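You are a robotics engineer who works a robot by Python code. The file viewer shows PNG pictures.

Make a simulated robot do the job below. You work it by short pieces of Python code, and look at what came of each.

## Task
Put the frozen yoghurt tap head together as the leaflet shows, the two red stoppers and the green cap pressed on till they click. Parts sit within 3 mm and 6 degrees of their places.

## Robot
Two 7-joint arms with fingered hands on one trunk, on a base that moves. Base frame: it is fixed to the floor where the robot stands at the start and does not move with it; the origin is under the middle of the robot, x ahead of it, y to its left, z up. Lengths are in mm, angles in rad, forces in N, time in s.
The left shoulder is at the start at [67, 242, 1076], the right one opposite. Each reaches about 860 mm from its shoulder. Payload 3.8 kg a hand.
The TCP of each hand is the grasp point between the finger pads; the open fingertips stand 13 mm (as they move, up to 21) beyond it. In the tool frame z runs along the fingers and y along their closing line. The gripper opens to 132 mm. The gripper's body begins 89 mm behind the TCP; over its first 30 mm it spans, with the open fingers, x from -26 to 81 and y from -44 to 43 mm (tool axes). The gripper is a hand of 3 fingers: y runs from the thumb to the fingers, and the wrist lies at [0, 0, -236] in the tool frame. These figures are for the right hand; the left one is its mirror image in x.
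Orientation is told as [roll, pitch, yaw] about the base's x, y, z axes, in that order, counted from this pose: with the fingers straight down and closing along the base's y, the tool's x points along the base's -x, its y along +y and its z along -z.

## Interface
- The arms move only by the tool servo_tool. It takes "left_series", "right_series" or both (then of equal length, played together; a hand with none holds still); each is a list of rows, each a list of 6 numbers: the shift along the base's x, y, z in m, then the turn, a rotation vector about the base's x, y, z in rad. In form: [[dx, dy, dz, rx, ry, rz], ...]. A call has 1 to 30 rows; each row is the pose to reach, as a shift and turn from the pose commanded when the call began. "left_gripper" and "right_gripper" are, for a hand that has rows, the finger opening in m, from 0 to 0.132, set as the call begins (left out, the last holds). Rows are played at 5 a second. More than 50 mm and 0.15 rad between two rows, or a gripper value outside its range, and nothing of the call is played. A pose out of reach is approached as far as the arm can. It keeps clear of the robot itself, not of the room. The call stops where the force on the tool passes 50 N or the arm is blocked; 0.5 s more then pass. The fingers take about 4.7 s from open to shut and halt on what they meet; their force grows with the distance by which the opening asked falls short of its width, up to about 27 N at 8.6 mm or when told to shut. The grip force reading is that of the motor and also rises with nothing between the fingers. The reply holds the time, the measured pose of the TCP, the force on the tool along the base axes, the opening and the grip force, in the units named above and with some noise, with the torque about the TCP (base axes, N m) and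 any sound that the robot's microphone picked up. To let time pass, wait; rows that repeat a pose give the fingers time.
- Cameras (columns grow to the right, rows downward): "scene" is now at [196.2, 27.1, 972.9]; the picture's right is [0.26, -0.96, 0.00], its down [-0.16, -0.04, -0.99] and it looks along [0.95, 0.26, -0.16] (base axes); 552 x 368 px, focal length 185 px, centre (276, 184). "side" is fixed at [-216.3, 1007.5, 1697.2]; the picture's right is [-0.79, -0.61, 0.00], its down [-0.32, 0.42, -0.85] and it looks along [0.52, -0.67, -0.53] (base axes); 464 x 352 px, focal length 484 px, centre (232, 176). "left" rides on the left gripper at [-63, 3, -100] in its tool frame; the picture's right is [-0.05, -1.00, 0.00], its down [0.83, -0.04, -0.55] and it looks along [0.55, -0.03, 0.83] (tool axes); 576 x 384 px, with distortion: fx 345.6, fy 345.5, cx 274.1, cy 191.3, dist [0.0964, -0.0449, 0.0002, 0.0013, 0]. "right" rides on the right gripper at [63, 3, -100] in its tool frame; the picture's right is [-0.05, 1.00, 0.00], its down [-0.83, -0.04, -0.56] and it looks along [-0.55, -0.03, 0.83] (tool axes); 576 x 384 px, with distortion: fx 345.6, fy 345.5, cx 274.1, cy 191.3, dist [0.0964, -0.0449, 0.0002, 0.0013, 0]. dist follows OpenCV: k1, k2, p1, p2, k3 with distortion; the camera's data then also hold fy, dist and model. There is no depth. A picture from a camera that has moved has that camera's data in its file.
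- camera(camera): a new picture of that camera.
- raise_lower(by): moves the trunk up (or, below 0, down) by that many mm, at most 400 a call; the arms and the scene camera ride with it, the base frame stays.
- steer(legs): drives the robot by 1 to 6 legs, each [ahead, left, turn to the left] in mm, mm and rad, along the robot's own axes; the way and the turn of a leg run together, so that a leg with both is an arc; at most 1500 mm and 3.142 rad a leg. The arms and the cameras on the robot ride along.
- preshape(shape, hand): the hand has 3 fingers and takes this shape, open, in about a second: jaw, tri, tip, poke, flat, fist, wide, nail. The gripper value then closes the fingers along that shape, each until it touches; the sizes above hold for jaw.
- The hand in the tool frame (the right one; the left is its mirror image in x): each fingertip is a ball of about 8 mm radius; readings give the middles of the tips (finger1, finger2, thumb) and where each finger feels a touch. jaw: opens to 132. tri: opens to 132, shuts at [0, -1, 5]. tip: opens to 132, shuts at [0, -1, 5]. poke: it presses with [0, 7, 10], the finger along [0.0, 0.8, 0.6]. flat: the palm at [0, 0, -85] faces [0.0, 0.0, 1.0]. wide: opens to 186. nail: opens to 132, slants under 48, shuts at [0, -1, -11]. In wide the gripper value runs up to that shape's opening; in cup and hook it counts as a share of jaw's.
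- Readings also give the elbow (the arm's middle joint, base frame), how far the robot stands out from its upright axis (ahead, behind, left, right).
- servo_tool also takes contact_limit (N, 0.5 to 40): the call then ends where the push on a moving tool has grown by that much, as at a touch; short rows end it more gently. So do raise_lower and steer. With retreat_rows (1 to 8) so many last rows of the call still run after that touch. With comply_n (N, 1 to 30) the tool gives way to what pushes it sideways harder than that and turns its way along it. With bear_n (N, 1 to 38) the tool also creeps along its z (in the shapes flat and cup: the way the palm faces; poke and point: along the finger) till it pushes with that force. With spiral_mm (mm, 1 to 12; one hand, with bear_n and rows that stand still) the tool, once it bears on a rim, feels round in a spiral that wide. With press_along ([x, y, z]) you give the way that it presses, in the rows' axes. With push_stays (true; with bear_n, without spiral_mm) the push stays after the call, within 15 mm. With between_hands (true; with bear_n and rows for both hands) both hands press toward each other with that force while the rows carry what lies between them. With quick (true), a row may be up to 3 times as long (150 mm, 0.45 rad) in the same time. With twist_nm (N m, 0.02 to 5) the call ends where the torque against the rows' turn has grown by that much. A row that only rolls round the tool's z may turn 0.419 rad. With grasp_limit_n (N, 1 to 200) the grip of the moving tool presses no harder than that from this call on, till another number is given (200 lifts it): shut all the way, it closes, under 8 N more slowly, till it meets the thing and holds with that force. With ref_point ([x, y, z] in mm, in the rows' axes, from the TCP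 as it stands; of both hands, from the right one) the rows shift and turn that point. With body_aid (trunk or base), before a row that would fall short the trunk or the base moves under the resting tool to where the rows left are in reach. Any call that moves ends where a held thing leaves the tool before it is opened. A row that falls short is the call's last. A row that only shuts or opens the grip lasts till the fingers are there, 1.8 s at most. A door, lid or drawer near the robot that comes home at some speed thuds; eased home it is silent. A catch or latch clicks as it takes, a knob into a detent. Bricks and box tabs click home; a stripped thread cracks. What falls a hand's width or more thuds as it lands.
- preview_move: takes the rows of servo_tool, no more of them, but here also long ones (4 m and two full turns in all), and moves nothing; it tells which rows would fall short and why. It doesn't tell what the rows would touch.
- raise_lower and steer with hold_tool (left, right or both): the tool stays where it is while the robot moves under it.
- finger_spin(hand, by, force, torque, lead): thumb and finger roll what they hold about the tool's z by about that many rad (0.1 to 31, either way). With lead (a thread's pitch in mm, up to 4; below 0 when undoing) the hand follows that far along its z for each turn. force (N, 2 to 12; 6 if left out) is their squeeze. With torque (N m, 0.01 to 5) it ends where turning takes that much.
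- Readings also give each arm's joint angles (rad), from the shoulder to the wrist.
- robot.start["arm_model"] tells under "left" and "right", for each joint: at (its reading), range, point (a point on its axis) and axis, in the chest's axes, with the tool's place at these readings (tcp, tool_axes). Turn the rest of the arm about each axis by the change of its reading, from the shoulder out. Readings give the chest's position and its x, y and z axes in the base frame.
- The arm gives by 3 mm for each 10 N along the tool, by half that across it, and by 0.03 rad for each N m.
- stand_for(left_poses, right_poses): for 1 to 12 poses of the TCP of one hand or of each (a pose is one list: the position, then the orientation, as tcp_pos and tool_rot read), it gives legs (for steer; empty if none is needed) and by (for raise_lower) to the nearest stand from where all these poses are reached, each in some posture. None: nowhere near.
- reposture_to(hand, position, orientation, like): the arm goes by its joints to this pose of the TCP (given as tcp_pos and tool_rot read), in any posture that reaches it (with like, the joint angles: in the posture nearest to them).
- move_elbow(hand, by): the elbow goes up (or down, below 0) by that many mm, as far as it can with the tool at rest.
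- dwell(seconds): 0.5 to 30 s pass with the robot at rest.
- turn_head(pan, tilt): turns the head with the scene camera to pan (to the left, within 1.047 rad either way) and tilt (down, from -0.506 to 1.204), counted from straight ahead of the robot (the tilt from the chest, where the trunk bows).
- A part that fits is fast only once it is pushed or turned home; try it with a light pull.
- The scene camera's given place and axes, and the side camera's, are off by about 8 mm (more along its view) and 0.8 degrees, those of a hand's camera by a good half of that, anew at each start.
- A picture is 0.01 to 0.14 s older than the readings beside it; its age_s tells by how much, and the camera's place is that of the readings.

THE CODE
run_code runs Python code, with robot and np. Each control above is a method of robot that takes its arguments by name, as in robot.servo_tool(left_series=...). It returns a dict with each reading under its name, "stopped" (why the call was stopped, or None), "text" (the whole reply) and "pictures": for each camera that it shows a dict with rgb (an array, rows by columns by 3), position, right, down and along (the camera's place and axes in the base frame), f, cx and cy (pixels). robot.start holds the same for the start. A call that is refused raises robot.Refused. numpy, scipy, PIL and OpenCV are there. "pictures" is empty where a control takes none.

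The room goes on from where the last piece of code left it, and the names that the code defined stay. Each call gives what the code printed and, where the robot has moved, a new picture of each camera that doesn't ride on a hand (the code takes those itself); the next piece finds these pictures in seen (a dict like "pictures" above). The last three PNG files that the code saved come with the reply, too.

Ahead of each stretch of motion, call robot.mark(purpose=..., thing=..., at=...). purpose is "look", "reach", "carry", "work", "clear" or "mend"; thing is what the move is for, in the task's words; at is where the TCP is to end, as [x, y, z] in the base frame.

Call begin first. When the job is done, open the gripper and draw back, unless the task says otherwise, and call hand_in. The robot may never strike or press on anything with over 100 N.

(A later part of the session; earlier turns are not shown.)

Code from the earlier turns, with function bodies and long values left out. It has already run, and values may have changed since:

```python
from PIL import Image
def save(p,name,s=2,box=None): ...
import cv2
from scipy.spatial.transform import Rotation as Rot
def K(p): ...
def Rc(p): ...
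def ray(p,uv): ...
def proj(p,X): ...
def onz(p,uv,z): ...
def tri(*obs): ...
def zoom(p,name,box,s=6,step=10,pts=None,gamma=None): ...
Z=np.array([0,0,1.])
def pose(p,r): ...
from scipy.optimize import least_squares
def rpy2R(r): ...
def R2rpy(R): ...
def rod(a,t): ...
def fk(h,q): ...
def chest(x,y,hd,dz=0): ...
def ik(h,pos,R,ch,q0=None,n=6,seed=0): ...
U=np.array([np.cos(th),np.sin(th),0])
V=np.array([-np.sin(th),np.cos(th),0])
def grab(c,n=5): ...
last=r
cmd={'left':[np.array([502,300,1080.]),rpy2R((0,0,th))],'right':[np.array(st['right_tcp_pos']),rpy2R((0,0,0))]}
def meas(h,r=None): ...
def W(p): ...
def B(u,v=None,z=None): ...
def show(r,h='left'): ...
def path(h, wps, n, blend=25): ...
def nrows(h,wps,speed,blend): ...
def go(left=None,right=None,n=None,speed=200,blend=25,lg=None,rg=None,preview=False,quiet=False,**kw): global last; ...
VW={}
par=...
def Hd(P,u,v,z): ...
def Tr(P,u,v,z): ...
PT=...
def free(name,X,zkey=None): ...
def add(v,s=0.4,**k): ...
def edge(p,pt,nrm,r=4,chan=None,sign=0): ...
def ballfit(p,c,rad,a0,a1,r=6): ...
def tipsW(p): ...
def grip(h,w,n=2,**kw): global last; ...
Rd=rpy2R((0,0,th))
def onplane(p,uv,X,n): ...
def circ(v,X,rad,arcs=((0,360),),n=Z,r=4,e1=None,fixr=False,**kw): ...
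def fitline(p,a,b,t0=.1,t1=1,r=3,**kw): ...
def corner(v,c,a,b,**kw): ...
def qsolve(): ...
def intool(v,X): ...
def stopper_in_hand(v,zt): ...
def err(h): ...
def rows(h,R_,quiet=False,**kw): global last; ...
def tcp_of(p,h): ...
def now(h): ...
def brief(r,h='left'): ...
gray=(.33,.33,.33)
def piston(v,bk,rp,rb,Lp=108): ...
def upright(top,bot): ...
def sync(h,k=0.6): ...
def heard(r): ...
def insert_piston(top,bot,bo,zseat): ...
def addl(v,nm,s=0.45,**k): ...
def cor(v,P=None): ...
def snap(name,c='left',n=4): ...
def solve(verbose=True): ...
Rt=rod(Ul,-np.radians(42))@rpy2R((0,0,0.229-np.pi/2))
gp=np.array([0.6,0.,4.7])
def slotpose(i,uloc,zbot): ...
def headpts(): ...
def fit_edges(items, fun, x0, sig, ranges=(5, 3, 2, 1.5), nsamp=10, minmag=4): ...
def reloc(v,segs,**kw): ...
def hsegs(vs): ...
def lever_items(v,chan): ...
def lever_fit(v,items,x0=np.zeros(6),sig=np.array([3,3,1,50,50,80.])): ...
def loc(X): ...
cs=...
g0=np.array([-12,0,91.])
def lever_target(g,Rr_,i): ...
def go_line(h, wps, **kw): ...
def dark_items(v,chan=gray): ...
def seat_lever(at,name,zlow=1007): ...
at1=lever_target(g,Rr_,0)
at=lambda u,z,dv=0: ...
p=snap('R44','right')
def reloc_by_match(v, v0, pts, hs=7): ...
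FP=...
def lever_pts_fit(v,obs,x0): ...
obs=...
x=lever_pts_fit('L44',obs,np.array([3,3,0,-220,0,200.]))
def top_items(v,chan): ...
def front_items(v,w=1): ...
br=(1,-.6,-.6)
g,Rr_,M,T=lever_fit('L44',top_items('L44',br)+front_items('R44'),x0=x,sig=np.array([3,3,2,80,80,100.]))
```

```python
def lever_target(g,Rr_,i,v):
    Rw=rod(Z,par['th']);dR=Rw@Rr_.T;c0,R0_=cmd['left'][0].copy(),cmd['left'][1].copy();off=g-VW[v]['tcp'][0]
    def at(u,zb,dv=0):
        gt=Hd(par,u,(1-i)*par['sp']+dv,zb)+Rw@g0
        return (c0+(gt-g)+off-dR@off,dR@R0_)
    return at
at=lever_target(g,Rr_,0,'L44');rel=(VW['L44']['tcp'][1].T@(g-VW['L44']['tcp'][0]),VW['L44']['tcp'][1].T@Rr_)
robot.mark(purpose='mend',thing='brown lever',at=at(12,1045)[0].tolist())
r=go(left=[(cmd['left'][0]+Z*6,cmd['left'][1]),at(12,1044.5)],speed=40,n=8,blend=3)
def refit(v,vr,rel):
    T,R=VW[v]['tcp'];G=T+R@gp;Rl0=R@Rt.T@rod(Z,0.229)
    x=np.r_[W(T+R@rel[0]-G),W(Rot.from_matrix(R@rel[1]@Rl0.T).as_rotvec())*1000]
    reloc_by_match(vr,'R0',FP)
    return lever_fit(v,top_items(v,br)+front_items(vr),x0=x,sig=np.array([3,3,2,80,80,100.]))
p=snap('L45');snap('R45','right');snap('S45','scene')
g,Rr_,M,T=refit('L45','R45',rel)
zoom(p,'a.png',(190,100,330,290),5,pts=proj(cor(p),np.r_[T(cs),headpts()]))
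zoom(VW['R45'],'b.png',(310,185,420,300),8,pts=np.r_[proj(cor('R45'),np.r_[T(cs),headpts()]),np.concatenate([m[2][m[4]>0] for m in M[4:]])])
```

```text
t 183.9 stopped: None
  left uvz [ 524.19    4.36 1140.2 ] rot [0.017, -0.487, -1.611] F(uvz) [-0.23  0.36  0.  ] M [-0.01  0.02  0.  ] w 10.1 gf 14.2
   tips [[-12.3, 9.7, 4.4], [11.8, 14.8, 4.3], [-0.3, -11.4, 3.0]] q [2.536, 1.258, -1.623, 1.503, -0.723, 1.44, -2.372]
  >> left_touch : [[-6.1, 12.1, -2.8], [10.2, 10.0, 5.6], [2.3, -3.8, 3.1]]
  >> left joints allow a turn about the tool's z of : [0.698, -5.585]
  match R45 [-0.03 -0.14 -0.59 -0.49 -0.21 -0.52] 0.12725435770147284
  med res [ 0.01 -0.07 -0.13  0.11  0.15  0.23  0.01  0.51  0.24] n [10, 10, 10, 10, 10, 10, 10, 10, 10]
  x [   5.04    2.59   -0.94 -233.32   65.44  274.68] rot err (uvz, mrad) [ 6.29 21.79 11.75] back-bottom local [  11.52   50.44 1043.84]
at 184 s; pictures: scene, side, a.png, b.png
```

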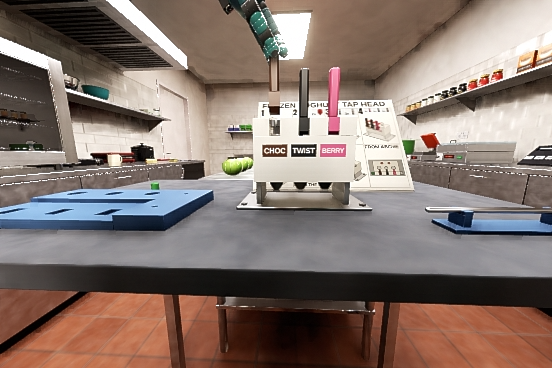

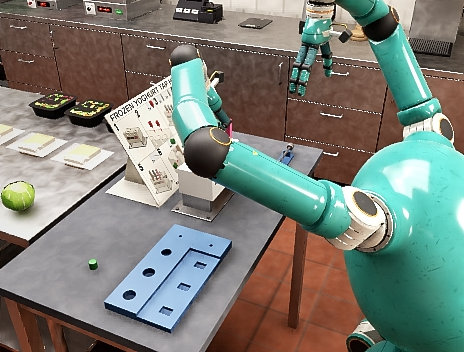

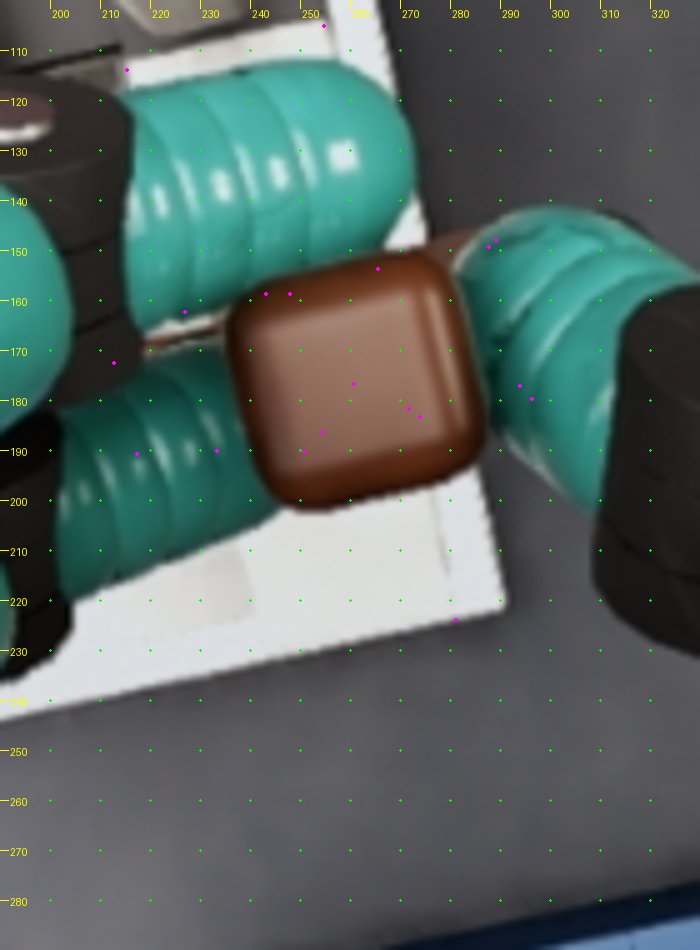

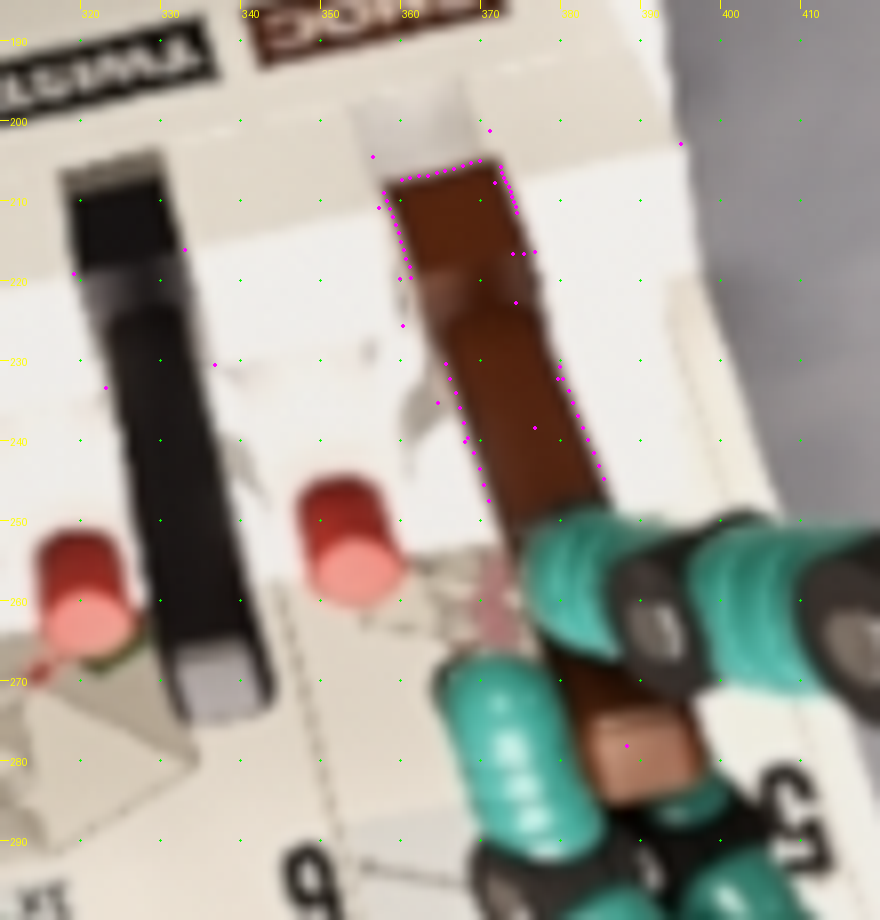

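```python
bias=[]
for vv in (0,-50):
    def fun(x,v): return cor(v),lambda X:Hd(par,26+x[0],vv+x[1],par['zb'])+X@(rod(U,x[2]/1000)@rod(Z,par['th'])).T
    x,M=fit_edges(front_items('R45'),fun,np.zeros(3),np.array([.3,2,10]),ranges=(2,1.5));print(vv,x);bias.append(x[1])
at=lever_target(g,Rr_,0,'L45')
dv=float(np.clip(bias[0]*0.6,-.4,.4))
robot.mark(purpose='carry',thing='brown lever',at=at(26,1009.7)[0].tolist())
r=go_line('left',[at(11,1042,dv),at(11,1033,dv)],speed=10,blend=1,contact_limit=1.5)
p=snap('L46');snap('R46','right');snap('S46','scene')
rel=(VW['L45']['tcp'][1].T@(g-VW['L45']['tcp'][0]),VW['L45']['tcp'][1].T@Rr_)
g,Rr_,M,T=refit('L46','R46',rel)
zoom(VW['S46'],'c.png',(250,70,320,140),7)
```

```text
med res [0.09 0.11 0.2  0.72 0.49] n [10, 10, 8, 10, 10]
0 [ 1.01 -0.16 -2.25]
  med res [-0.25 -0.38   nan  0.5   0.57] n [10, 10, 0, 10, 10]
-50 [0.01 0.05 3.51]
t 186.4 cmd [ 521.09    4.59 1129.41] cam [ 521.36    5.27 1128.65] tcp [ 522.54    2.99 1128.  ] F [-0.17  0.14 -1.8 ] mean None w 10.0 14.3 HEARD None STOP 
  match R46 [-0.   -0.13 -0.71 -0.62 -0.28 -0.49] 0.1703945413196648
  med res [ 0.12 -0.07 -0.07  0.01  0.25 -0.01 -0.01  0.01  0.87] n [10, 10, 10, 10, 10, 10, 10, 10, 10]
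  x [   5.12    1.98   -0.55 -259.32   87.06  269.05] rot err (uvz, mrad) [-18.63  19.54   1.9 ] back-bottom local [   8.28   50.01 1032.47]
at 186 s; pictures: scene, side, c.png
```

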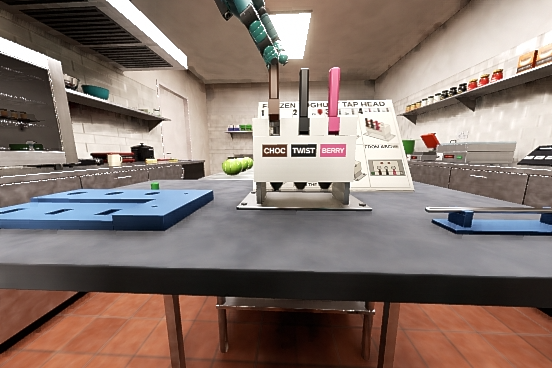

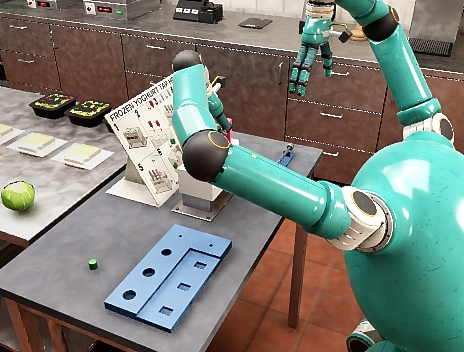

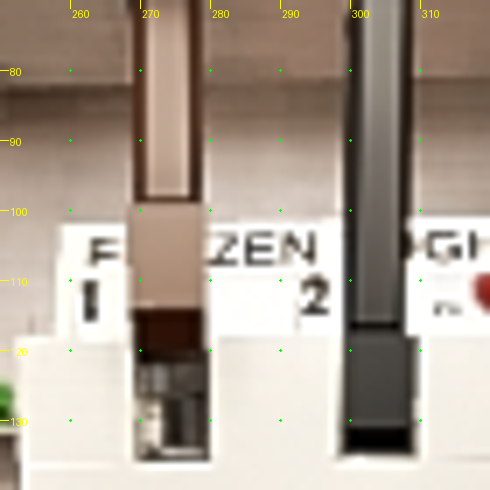

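```python
at=lever_target(g,Rr_,0,'L46')
r=go_line('left',[at(16,1022),at(16,1007.5)],speed=20,blend=2,contact_limit=2)
zb_=1007.5+cmd['left'][0][2]-at(16,1007.5)[0][2];print('foot at',zb_)
if zb_<1013:
    r=go_line('left',[at(18,zb_+1.3),at(27.5,zb_+1.3)],speed=12,blend=1,contact_limit=2)
show(r)
p=snap('L47');snap('R47','right');snap('S47','scene')
rel=(VW['L46']['tcp'][1].T@(g-VW['L46']['tcp'][0]),VW['L46']['tcp'][1].T@Rr_)
g,Rr_,M,T=refit('L47','R47',rel)
zoom(p,'a.png',(190,80,330,260),4,pts=proj(cor(p),np.r_[T(cs),headpts()]))
zoom(VW['R47'],'b.png',(270,180,420,290),6)
zoom(VW['S47'],'c.png',(250,70,350,145),6)
```

```text
t 188.4 cmd [ 526.93    2.84 1114.6 ] cam [ 528.37    2.32 1114.1 ] tcp [ 527.4     2.29 1114.6 ] F [-0.23 -0.56  0.9 ] mean None w 10.1 13.7 HEARD None STOP stopped in row 8 (left hand): the force on the tool changed by as much as was asked; the c
foot at 1017.9634374473978
t 188.4 stopped: stopped in row 8 (left hand): the force on the tool changed by as much as was asked; the commanded pose now lies on the row's line, as far along as the tool got
  left uvz [ 527.4     2.29 1114.6 ] rot [0.059, -0.461, -1.638] F(uvz) [-0.23 -0.56  0.9 ] M [-0.01 -0.02  0.  ] w 10.1 gf 13.7
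   tips [[-12.2, 10.1, 4.1], [11.8, 14.8, 4.3], [-0.5, -9.9, 3.3]] q [2.524, 1.274, -1.655, 1.576, -0.77, 1.365, -2.382]
  >> left_touch : [[-5.6, 12.7, -2.2], [10.3, 10.1, 4.8], [1.7, -4.1, 3.0]]
  >> left joints allow a turn about the tool's z of : [0.698, -5.585]
  >> stopped in row 8 (left hand) : the force on the tool changed by as much as was asked; the commanded pose now lies on the row's line, as far along as the tool got
  match R47 [-0.06 -0.14 -1.11 -0.78 -0.4  -0.52] 0.21433087151046948
  med res [ 0.12 -0.13 -0.11  0.13 -0.26 -0.25  0.06  0.75  0.25] n [10, 10, 10, 10, 10, 10, 10, 10, 10]
  x [   5.1     2.13   -0.06 -248.13  101.7   277.61] rot err (uvz, mrad) [11.73 20.61  9.81] back-bottom local [  15.26   50.09 1018.36]
at 188 s; pictures: scene, side, a.png, b.png, c.png
```

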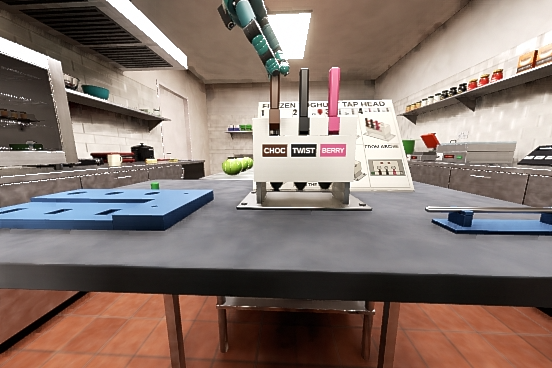

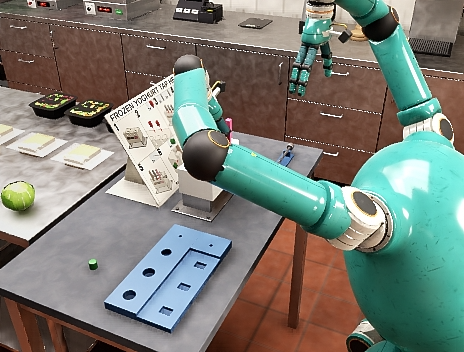

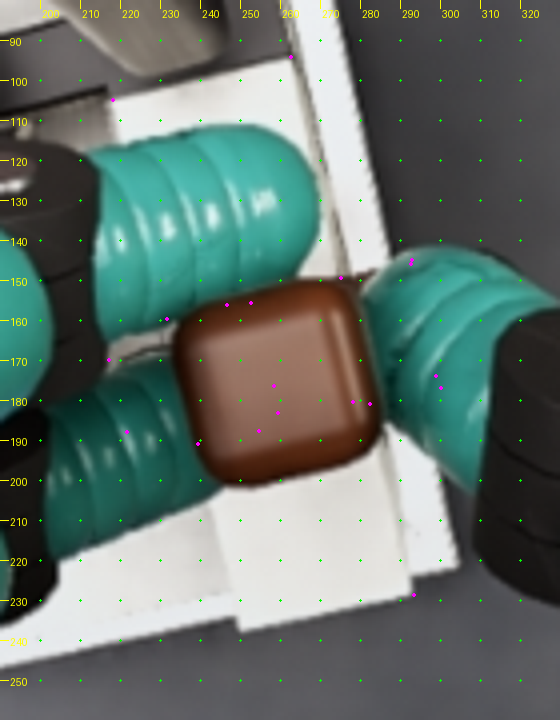

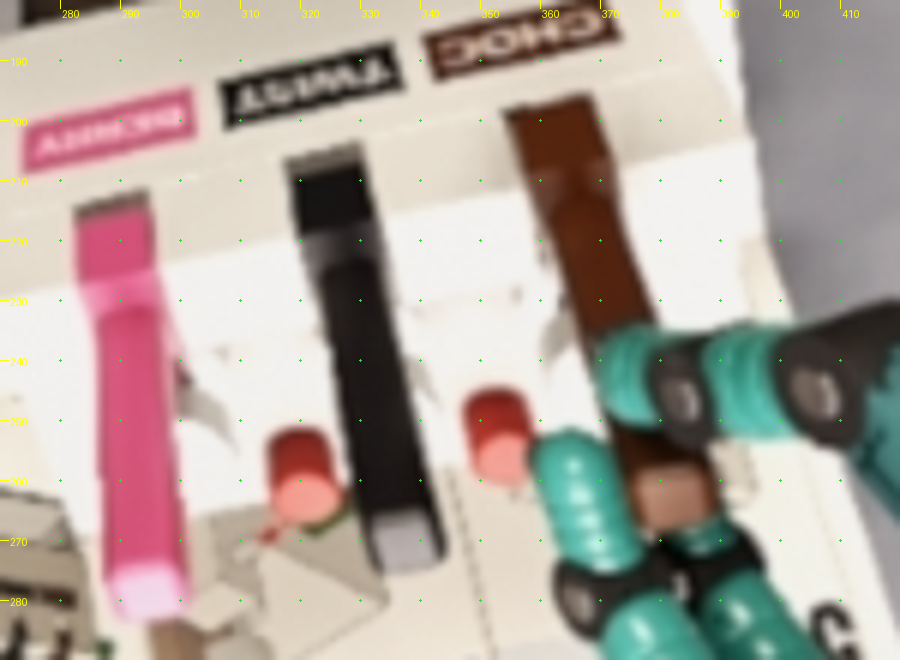

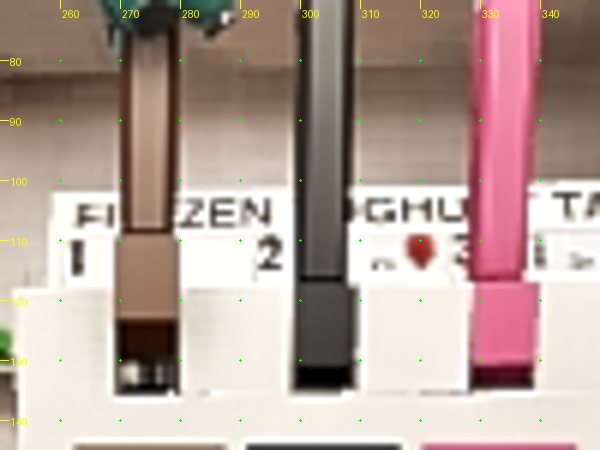

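```python
at=lever_target(g,Rr_,0,'L47')
r=go_line('left',[at(16,1015),at(16,1007.5)],speed=15,blend=1,contact_limit=2.5)
zb_=1007.5+cmd['left'][0][2]-at(16,1007.5)[0][2];print('foot at',zb_)
if zb_<1012:
    r=go_line('left',[at(18,zb_+1.3),at(27.5,zb_+1.3)],speed=12,blend=1,contact_limit=2.5)
p=snap('L48');snap('R48','right');snap('S48','scene')
rel=(VW['L47']['tcp'][1].T@(g-VW['L47']['tcp'][0]),VW['L47']['tcp'][1].T@Rr_)
g,Rr_,M,T=refit('L48','R48',rel)
zoom(p,'a.png',(190,60,330,260),4,pts=proj(cor(p),np.r_[T(cs),headpts()]))
zoom(VW['R48'],'b.png',(270,180,420,290),6)
zoom(VW['S48'],'c.png',(250,70,350,145),6)
```

```text
t 189.4 cmd [ 525.69    4.   1114.5 ] cam [ 526.6     2.96 1114.29] tcp [ 527.03    2.89 1114.5 ] F [-0.26 -0.25 -0.2 ] mean None w 10.2 14.1 HEARD None STOP stopped in row 3 (left hand): the force on the tool changed by as much as was asked; the c
foot at 1018.5715780345761
  match R48 [-0.12 -0.17 -1.29 -0.78 -0.49 -0.49] 0.2827470402093329
  med res [ 0.11 -0.13 -0.19  0.13 -0.09 -0.1   0.03  0.61  0.39] n [10, 10, 10, 10, 10, 10, 10, 9, 10]
  x [   5.28    2.09   -0.04 -250.81   96.36  276.91] rot err (uvz, mrad) [6.25 0.87 5.35] back-bottom local [  15.51   50.12 1018.79]
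at 189 s; pictures: scene, side, a.png, b.png, c.png
```

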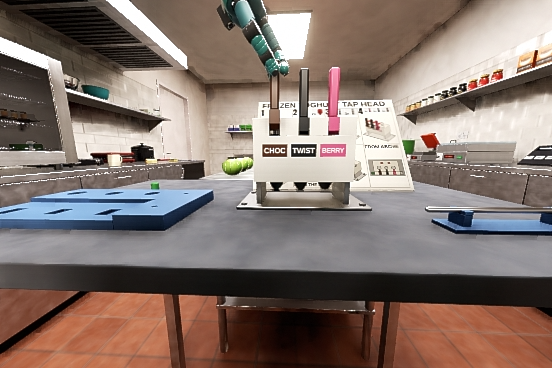

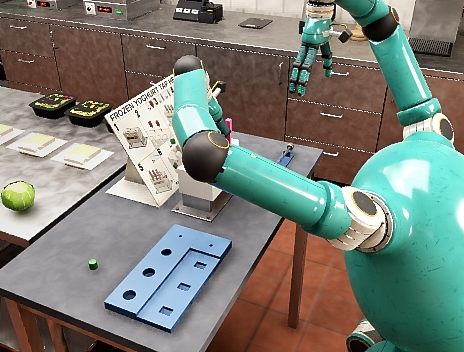

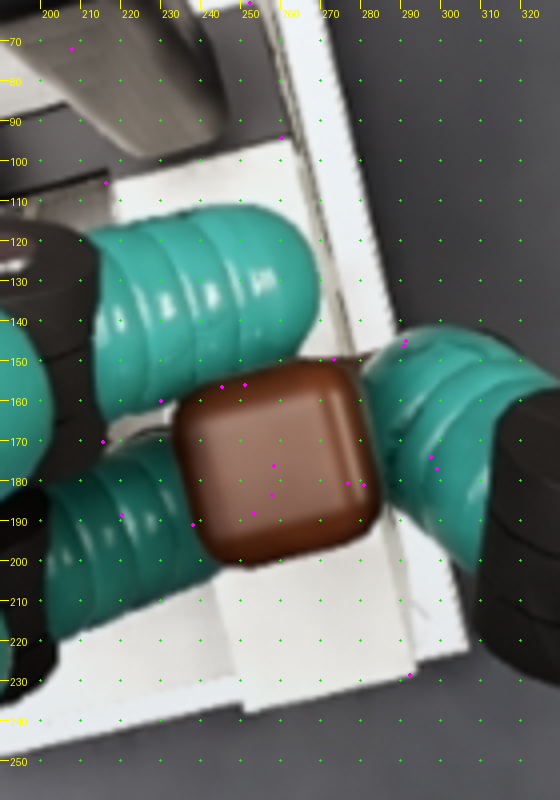

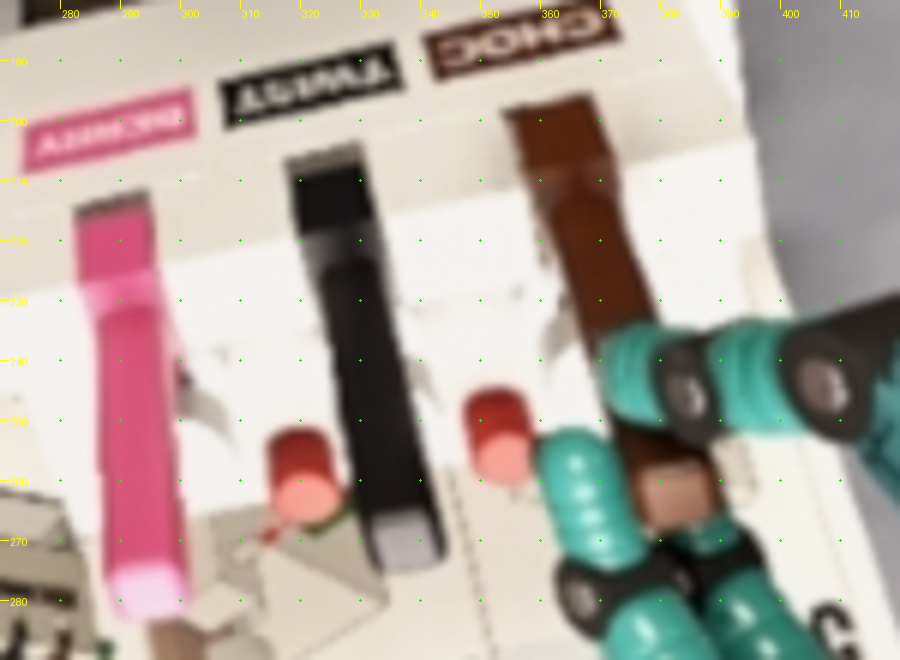

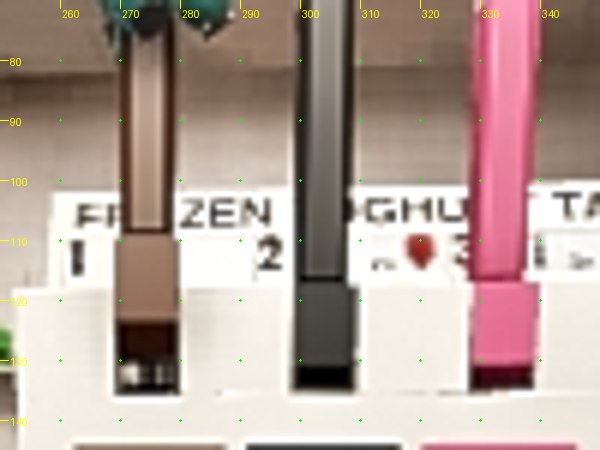

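```python
at=lever_target(g,Rr_,0,'L48')
r=go_line('left',[at(16.5,1021,-0.5),at(19.7,1020,-0.5),at(19.7,1007.5,-0.5)],speed=14,blend=1,contact_limit=2.5)
zb_=1007.5+cmd['left'][0][2]-at(19.7,1007.5)[0][2];print('foot at',zb_)
if zb_<1012:
    r=go_line('left',[at(21,zb_+1.3,-.3),at(27.5,zb_+1.3,-.3)],speed=12,blend=1,contact_limit=2.5)
p=snap('L49');snap('R49','right');snap('S49','scene')
rel=(VW['L48']['tcp'][1].T@(g-VW['L48']['tcp'][0]),VW['L48']['tcp'][1].T@Rr_)
g,Rr_,M,T=refit('L49','R49',rel)
zoom(p,'a.png',(190,60,330,260),4,pts=proj(cor(p),np.r_[T(cs),headpts()]))
zoom(VW['R49'],'b.png',(270,180,420,290),6)
zoom(VW['S49'],'c.png',(250,70,350,145),6)
```

```text
t 191.7 cmd [ 529.8     4.06 1103.2 ] cam [ 530.82    3.17 1103.94] tcp [ 531.51    3.2  1103.6 ] F [-0.01  0.41  1.4 ] mean None w 10.2 14.0 HEARD None STOP 
foot at 1007.5000000000002
t 193.2 cmd [ 537.59    4.32 1104.5 ] cam [ 537.33    4.32 1103.83] tcp [ 537.94    4.39 1105.3 ] F [0.48 0.3  1.5 ] mean None w 10.2 14.0 HEARD None STOP 
  match R49 [-0.07 -0.16 -1.25 -0.78 -0.46 -0.57] 0.23836958464852548
  med res [ 0.14 -0.15 -0.2   0.16 -0.01 -0.13 -0.02  0.54  0.62] n [10, 10, 10, 10, 10, 10, 10, 9, 10]
  x [   4.7     1.94    0.21 -255.44  150.64  273.39] rot err (uvz, mrad) [-14.3   43.05 -10.79] back-bottom local [  21.81   49.2  1008.19]
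at 193 s; pictures: scene, side, a.png, b.png, c.png
```

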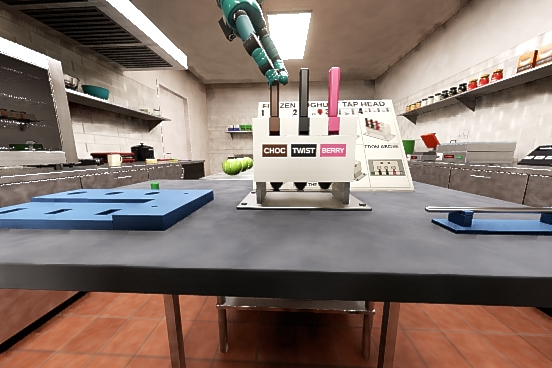

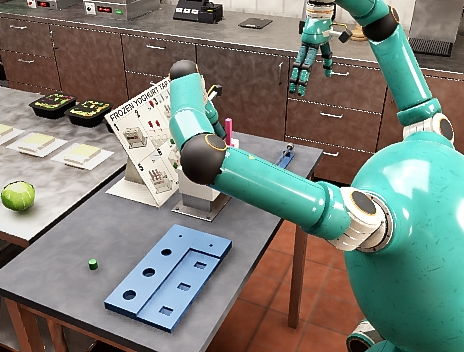

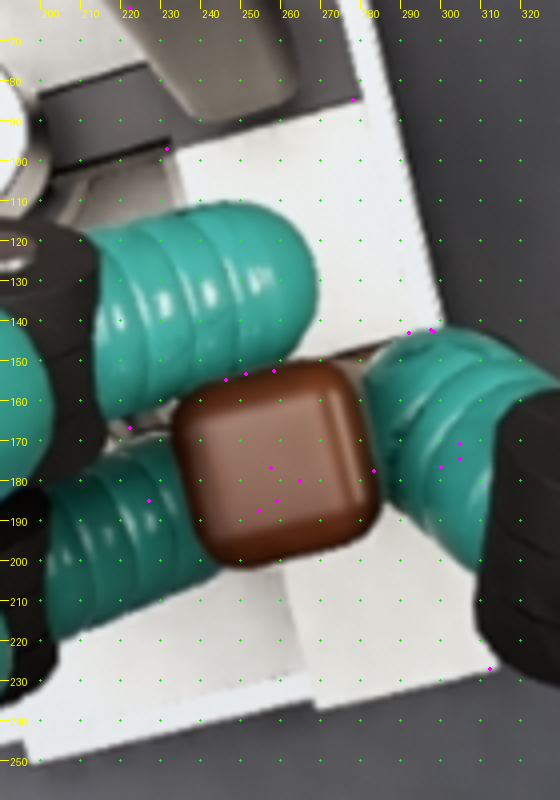

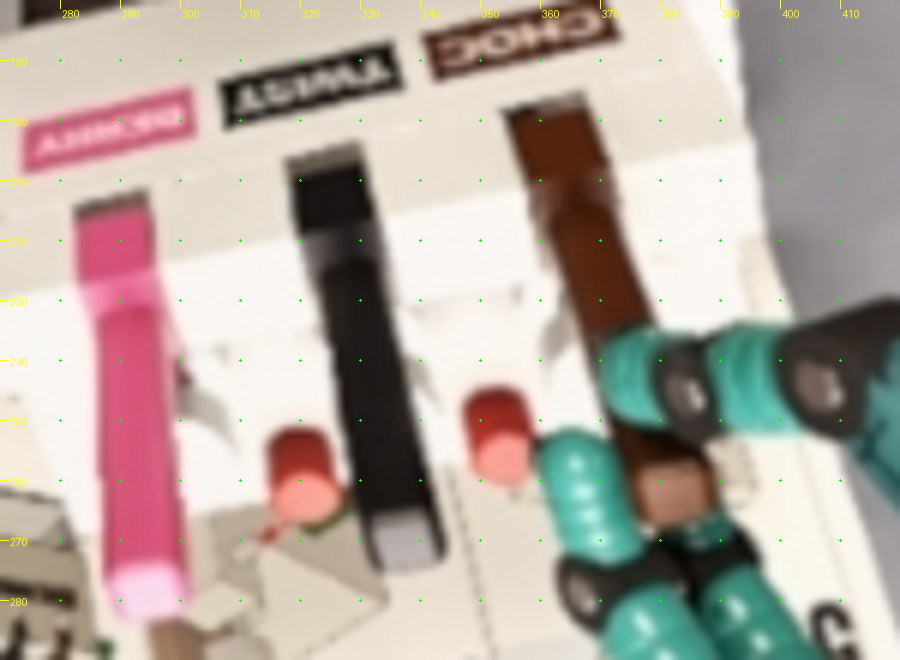

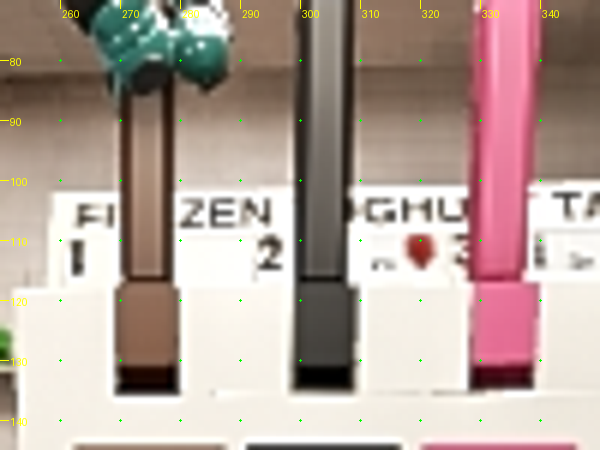

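```python
at=lever_target(g,Rr_,0,'L49')
r=go_line('left',[(cmd['left'][0]+Z*2.3,cmd['left'][1]),at(27.3,1011.0,-0.6)],speed=8,n=7,blend=.7,contact_limit=4)
p=snap('L50');snap('R50','right');snap('S50','scene')
rel=(VW['L49']['tcp'][1].T@(g-VW['L49']['tcp'][0]),VW['L49']['tcp'][1].T@Rr_)
g,Rr_,M,T=refit('L50','R50',rel)
zoom(p,'a.png',(190,60,330,260),4,pts=proj(cor(p),np.r_[T(cs),headpts()]))
zoom(VW['R50'],'b.png',(270,180,420,290),6)
zoom(VW['S50'],'c.png',(250,70,350,145),6)
```

```text
t 195.1 cmd [ 538.98    3.01 1106.68] cam [ 539.97    1.94 1105.99] tcp [ 540.8    2.1 1105.2] F [-0.7  -0.35  0.1 ] mean None w 10.5 13.6 HEARD None STOP 
  match R50 [-0.03 -0.16 -0.85 -0.64 -0.29 -0.54] 0.17524626197378584
  med res [ 0.   -0.03 -0.02  0.05 -0.   -0.01  0.01  0.38  0.61] n [10, 10, 10, 10, 10, 10, 10, 10, 10]
  x [   5.69    2.22   -0.16 -240.66  147.13  261.06] rot err (uvz, mrad) [23.77  1.92 -6.  ] back-bottom local [  29.44   50.58 1010.38]
at 195 s; pictures: scene, side, a.png, b.png, c.png
```

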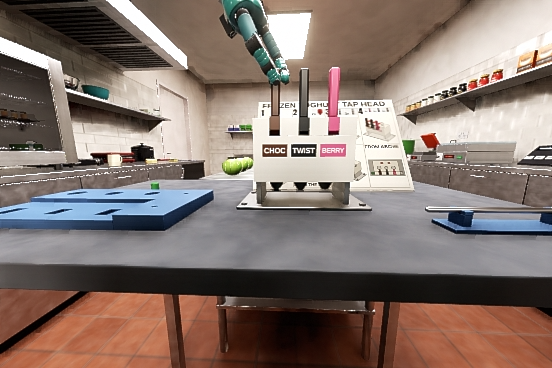

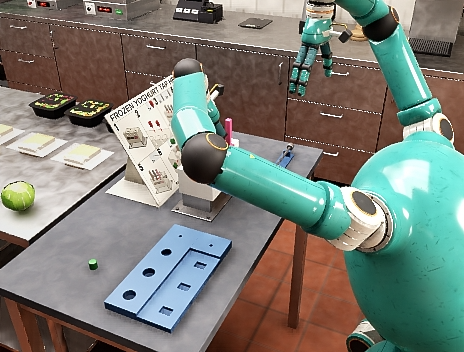

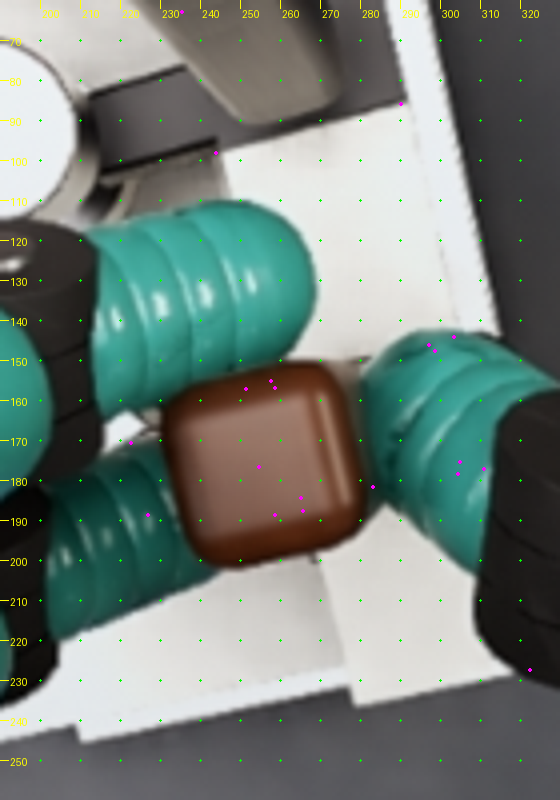

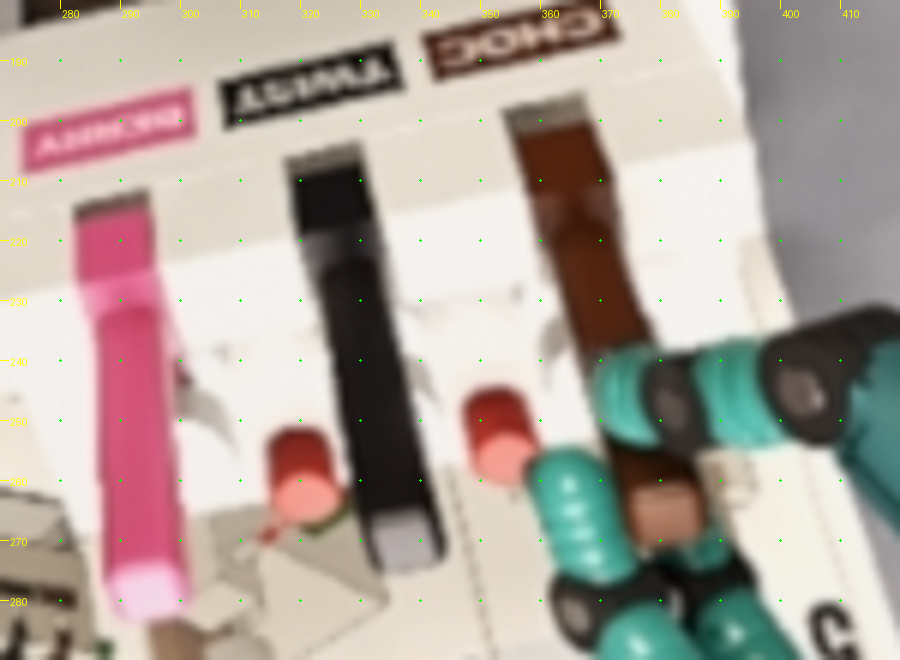

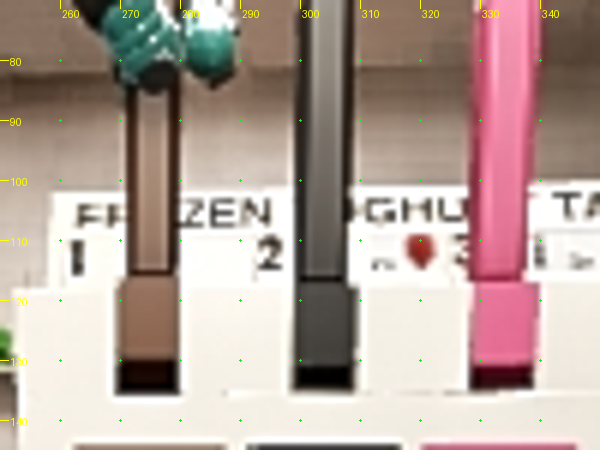

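```python
robot.mark(purpose='clear',thing='brown lever',at=(cmd['left'][0]+V*60).tolist())
r=rows('left',[-Z*0.8-U*1.0+V*0.8]*5,left_gripper=0.036,quiet=True);brief(r);sync('left')
p=snap('L51');snap('R51','right');snap('S51','scene')
zoom(p,'a.png',(190,0,340,260),4,pts=proj(cor(p),headpts()))
zoom(VW['R51'],'b.png',(270,180,420,290),6)
zoom(VW['S51'],'c.png',(250,70,350,145),6)
```

```text
t 196.4 cmd [ 537.98    3.81 1105.88] cam [ 538.77    2.47 1104.31] tcp [ 539.25    2.04 1103.8 ] F [-1.16  0.78  0.1 ] mean [-0.35  0.01  0.02] w 35.3 0.0 HEARD None STOP 
sync [ 1.03 -1.55 -1.83] [-1.48  0.49  2.1 ]
at 196 s; pictures: scene, side, a.png, b.png, c.png
```

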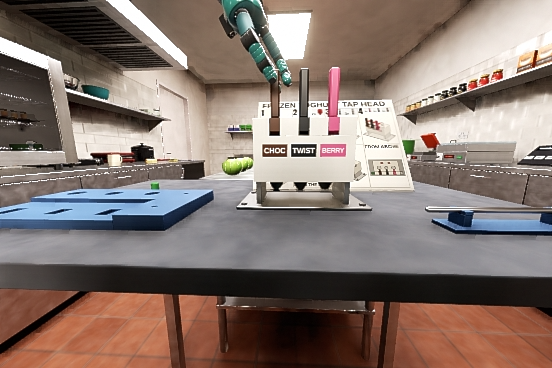

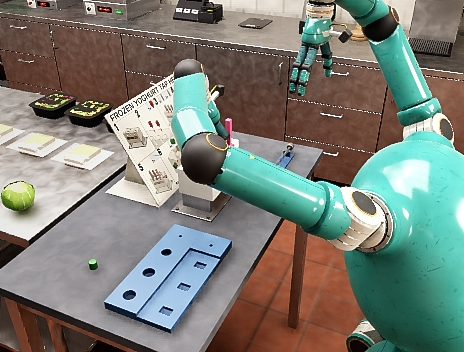

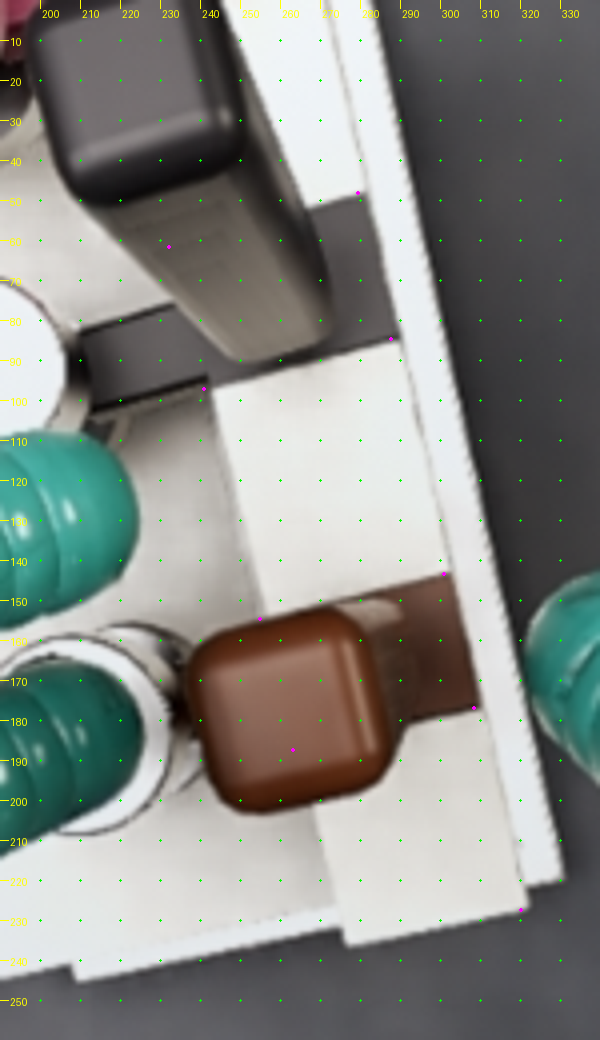

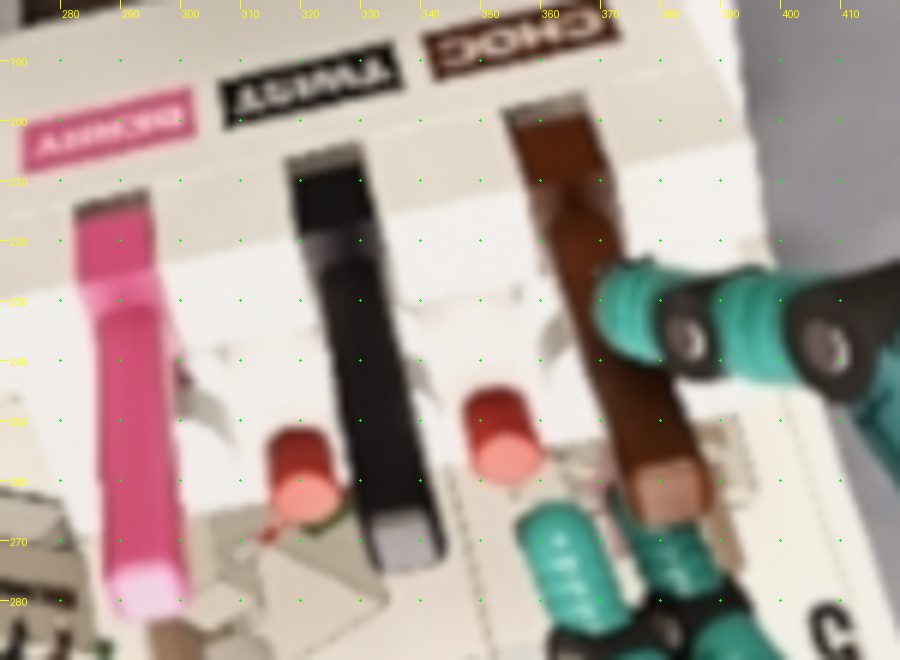

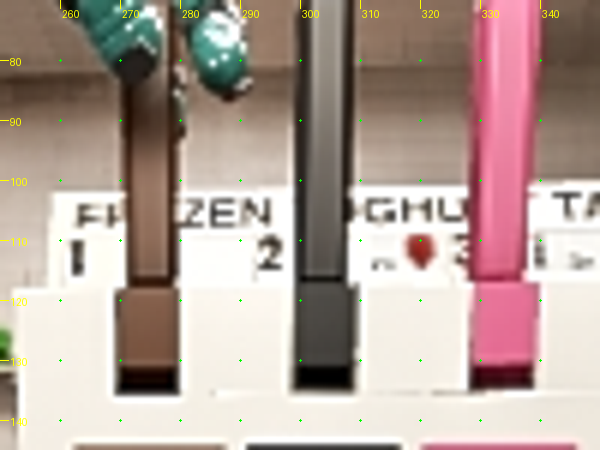

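```python
snap('D51','side')
a=Image.new('RGB',(1200,700))
zoom(VW['D51'],'t1.png',(75,245,115,285),10);zoom(VW['S51'],'t2.png',(135,170,175,200),10);zoom(VW['D51'],'t3.png',(260,135,305,182),8)
zoom(VW['L34'],'t4.png',(310,0,380,125),2.4)
a.paste(Image.open('t1.png'),(0,0));a.paste(Image.open('t2.png'),(410,0));a.paste(Image.open('t3.png'),(820,0))
zoom(VW['R0'],'t5.png',(85,128,215,188),5);a.paste(Image.open('t5.png'),(410,390));a.paste(Image.open('t4.png'),(0,400));a.save('a.png')
import os
for i in range(1,6): os.remove(f't{i}.png')
```

```text
at 196 s; pictures: a.png
```

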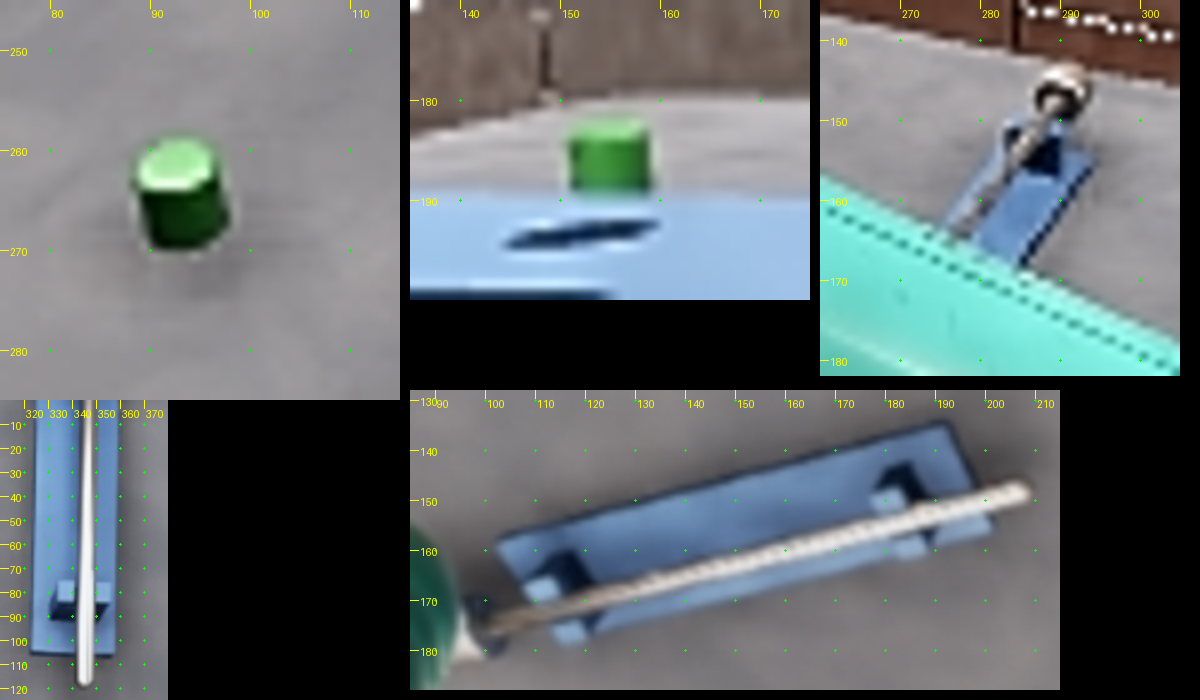

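```python
reloc_by_match('S51','S0',FP)
tip=tri((cor('R0'),(209,148.2)),(cor('S0'),(425,206.7)),(cor('L34'),(345.2,119)));print(W(tip[0]),tip[1])
kn=onz(cor('R0'),(99.5,175.7),tip[0][2]);print(W(kn))
for uv in [(182.7,154.5),(114,172)]: print('rest',W(onz(cor('R0'),uv,tip[0][2])))
print('L34 along',W(onz(cor('L34'),(346.5,2),tip[0][2])))
cap=tri((cor('D0'),(92.6,261.4)),(cor('S51'),(154.8,182.7)));print(W(cap[0]),cap[1])
ch=(np.array(last['chest position']),np.array(last['chest axes']).T)
Rr0=rpy2R((0,0,0.231+np.pi/2));Uh,Vh=rod(Z,par['th'])[:,0],rod(Z,par['th'])[:,1]
q=np.array(last['right_joint angles'])
for nm,X,R_ in [('pick',(445,-305,912),Rr0),('pre',(541,-250,1030),Rr0),('in',(541,-165,1030),Rr0)]+[(f'knob{k}',X,rod(Uh,np.pi/2)@rpy2R((0,0,0.231+k*np.pi/2))) for k in (0,1,2) for X in ((541,-300,1025),(541,-145,1025))]:
    a=ik('right',B(X),R_,ch,q0=q,n=1);print(nm,X,a[0],round(a[1],1),round(a[2],2),W(a[3]))
    if nm=='in': q=a[0]
Rk=rod(Uh,np.pi/2)@Rr0
go(right=[(B(445,-305,975),Rr0),(B(445,-305,912),Rr0),(B(541,-250,1030),Rr0),(B(541,-165,1030),Rr0),(B(541,-250,1060),Rr0),(B(541,-300,1025),Rk),(B(541,-145,1025),Rk)],preview=True)
```

```text
match S51 [-0.08 -0.03 -0.36 -0.25  0.   -0.48] 0.0949303955677089
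[ 449.18 -202.32  906.3 ] [0.3, 1.0, 0.9]
[ 449.41 -393.8   906.3 ]
rest [ 448.83 -247.06  906.3 ]
rest [ 449.26 -367.71  906.3 ]
L34 along [ 450.05 -338.01  906.3 ]
[699.51 356.21 898.7 ] [0.0, 0.0]
pick (445, -305, 912) [ 2.06  1.25 -1.47  1.85  1.79 -1.47 -2.34] 0.1 0.54 [ 218.9  -499.51 1172.14]
pre (541, -250, 1030) [ 2.41  0.9  -1.68  1.26  2.05 -1.6  -2.55] 0.0 0.41 [ 279.96 -394.5  1244.69]
in (541, -165, 1030) [ 2.42  0.73 -1.63  1.22  2.06 -1.59 -2.41] 0.0 0.41 [ 302.9  -344.96 1245.81]
knob0 (541, -300, 1025) [ 1.41  0.82 -0.33  0.8   2.45 -1.77 -1.39] 0.0 0.24 [ 256.23 -456.84  991.51]
knob0 (541, -145, 1025) [ 1.3   0.59 -0.23  1.25  2.21 -1.43 -1.16] 0.0 0.57 [ 260.78 -406.92  928.33]
knob1 (541, -300, 1025) [ 1.39  0.72 -0.05  0.8   2.21 -1.86 -2.88] 0.1 0.13 [ 264.63 -437.88  974.47]
knob1 (541, -145, 1025) [ 1.28  0.46 -0.03  1.25  2.02 -1.56 -2.66] 0.0 0.35 [ 266.7  -374.88  909.75]
knob2 (541, -300, 1025) [ 1.66  1.04 -1.22  0.81 -0.    1.66 -1.7 ] 0.0 0.35 [ 251.05 -482.45 1062.37]
knob2 (541, -145, 1025) [ 1.76  1.02 -1.38  1.27  0.12  1.17 -1.78] 0.0 0.84 [ 263.26 -471.92 1080.26]
30 every row is in reach
right fingertips at the last pose, as now bent (base frame): [[488.0, -33.0, 1013.0], [488.0, -33.0, 1037.0], [633.0, 1.0, 1025.0]]
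at 196 s; pictures: scene, side
```

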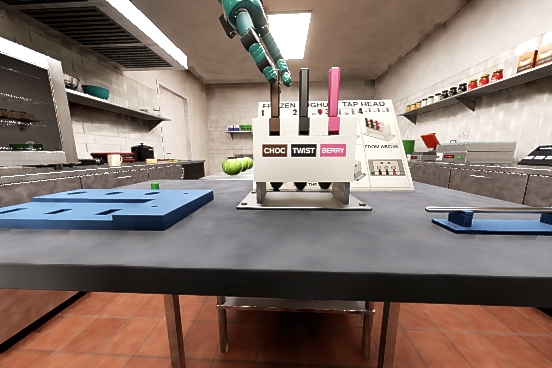

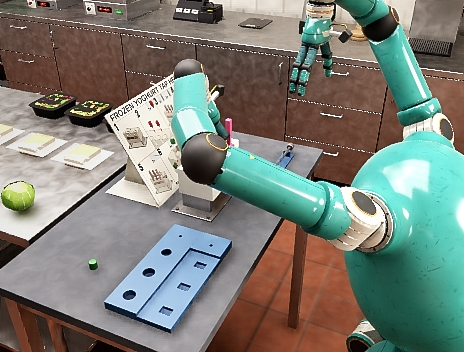

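```python
print(W(meas('right')[0]),W(cmd['right'][0]))
gr=np.array([0,0,4.3])
rodg=B(449.3,-320.5,906.3);tgr=rodg-Rr0@gr
capT=cap[0];tgl=capT-Z*1.5-Rd@np.array([0.6,3.5,0]);p0=cmd['left'][0].copy()
robot.mark(purpose='reach',thing='pivot rod',at=tgr.tolist())
r=go(left=[(p0+B(10,60,35),cmd['left'][1]),(tgl+Z*110-V*25-U*15,Rd),(tgl+Z*55,Rd)],right=[(tgr+Z*125+V*25-U*10,Rr0),(tgr+Z*55,Rr0)],speed=200,blend=30,rg=28,n=22)
p=snap('R52','right');zoom(p,'a.png',(0,0,576,384),2.3,step=20,pts=proj(cor(p),[tip[0],kn,rodg]))
p=snap('L52');zoom(p,'b.png',(200,60,340,200),5,pts=proj(cor(p),[capT]))
```

```text
[ 298.44  -54.15 1287.6 ] [ 298.16  -54.49 1287.2 ]
t 202.7 stopped: None
  left uvz [700.97 353.21 953.3 ] rot [-0.008, 0.002, 0.232] F(uvz) [0.41 0.01 0.5 ] M [-0.   -0.02  0.02] w 35.5 gf 0.0
   tips [[-11.7, 26.0, 5.6], [12.0, 25.2, 5.8], [0.1, -27.1, 4.2]] q [2.225, 1.288, -2.025, 0.815, -1.018, 1.501, -1.454]
  right uvz [ 450.35 -320.04  964.9 ] rot [0.002, -0.002, 1.8] F(uvz) [ 0.21  0.47 -0.1 ] M [ 0.01 -0.    0.01] w 29.1 gf 0.1
   tips [[11.5, 22.2, 5.4], [-12.4, 21.6, 4.5], [-0.2, -22.8, 5.2]] q [2.028, 1.258, -1.286, 1.765, 1.813, -1.649, -2.393]
  >> left joints allow a turn about the tool's z of : [1.571, -4.538]
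  >> right joints allow a turn about the tool's z of : [5.411, -0.524]
at 203 s; pictures: scene, side, a.png, b.png
```

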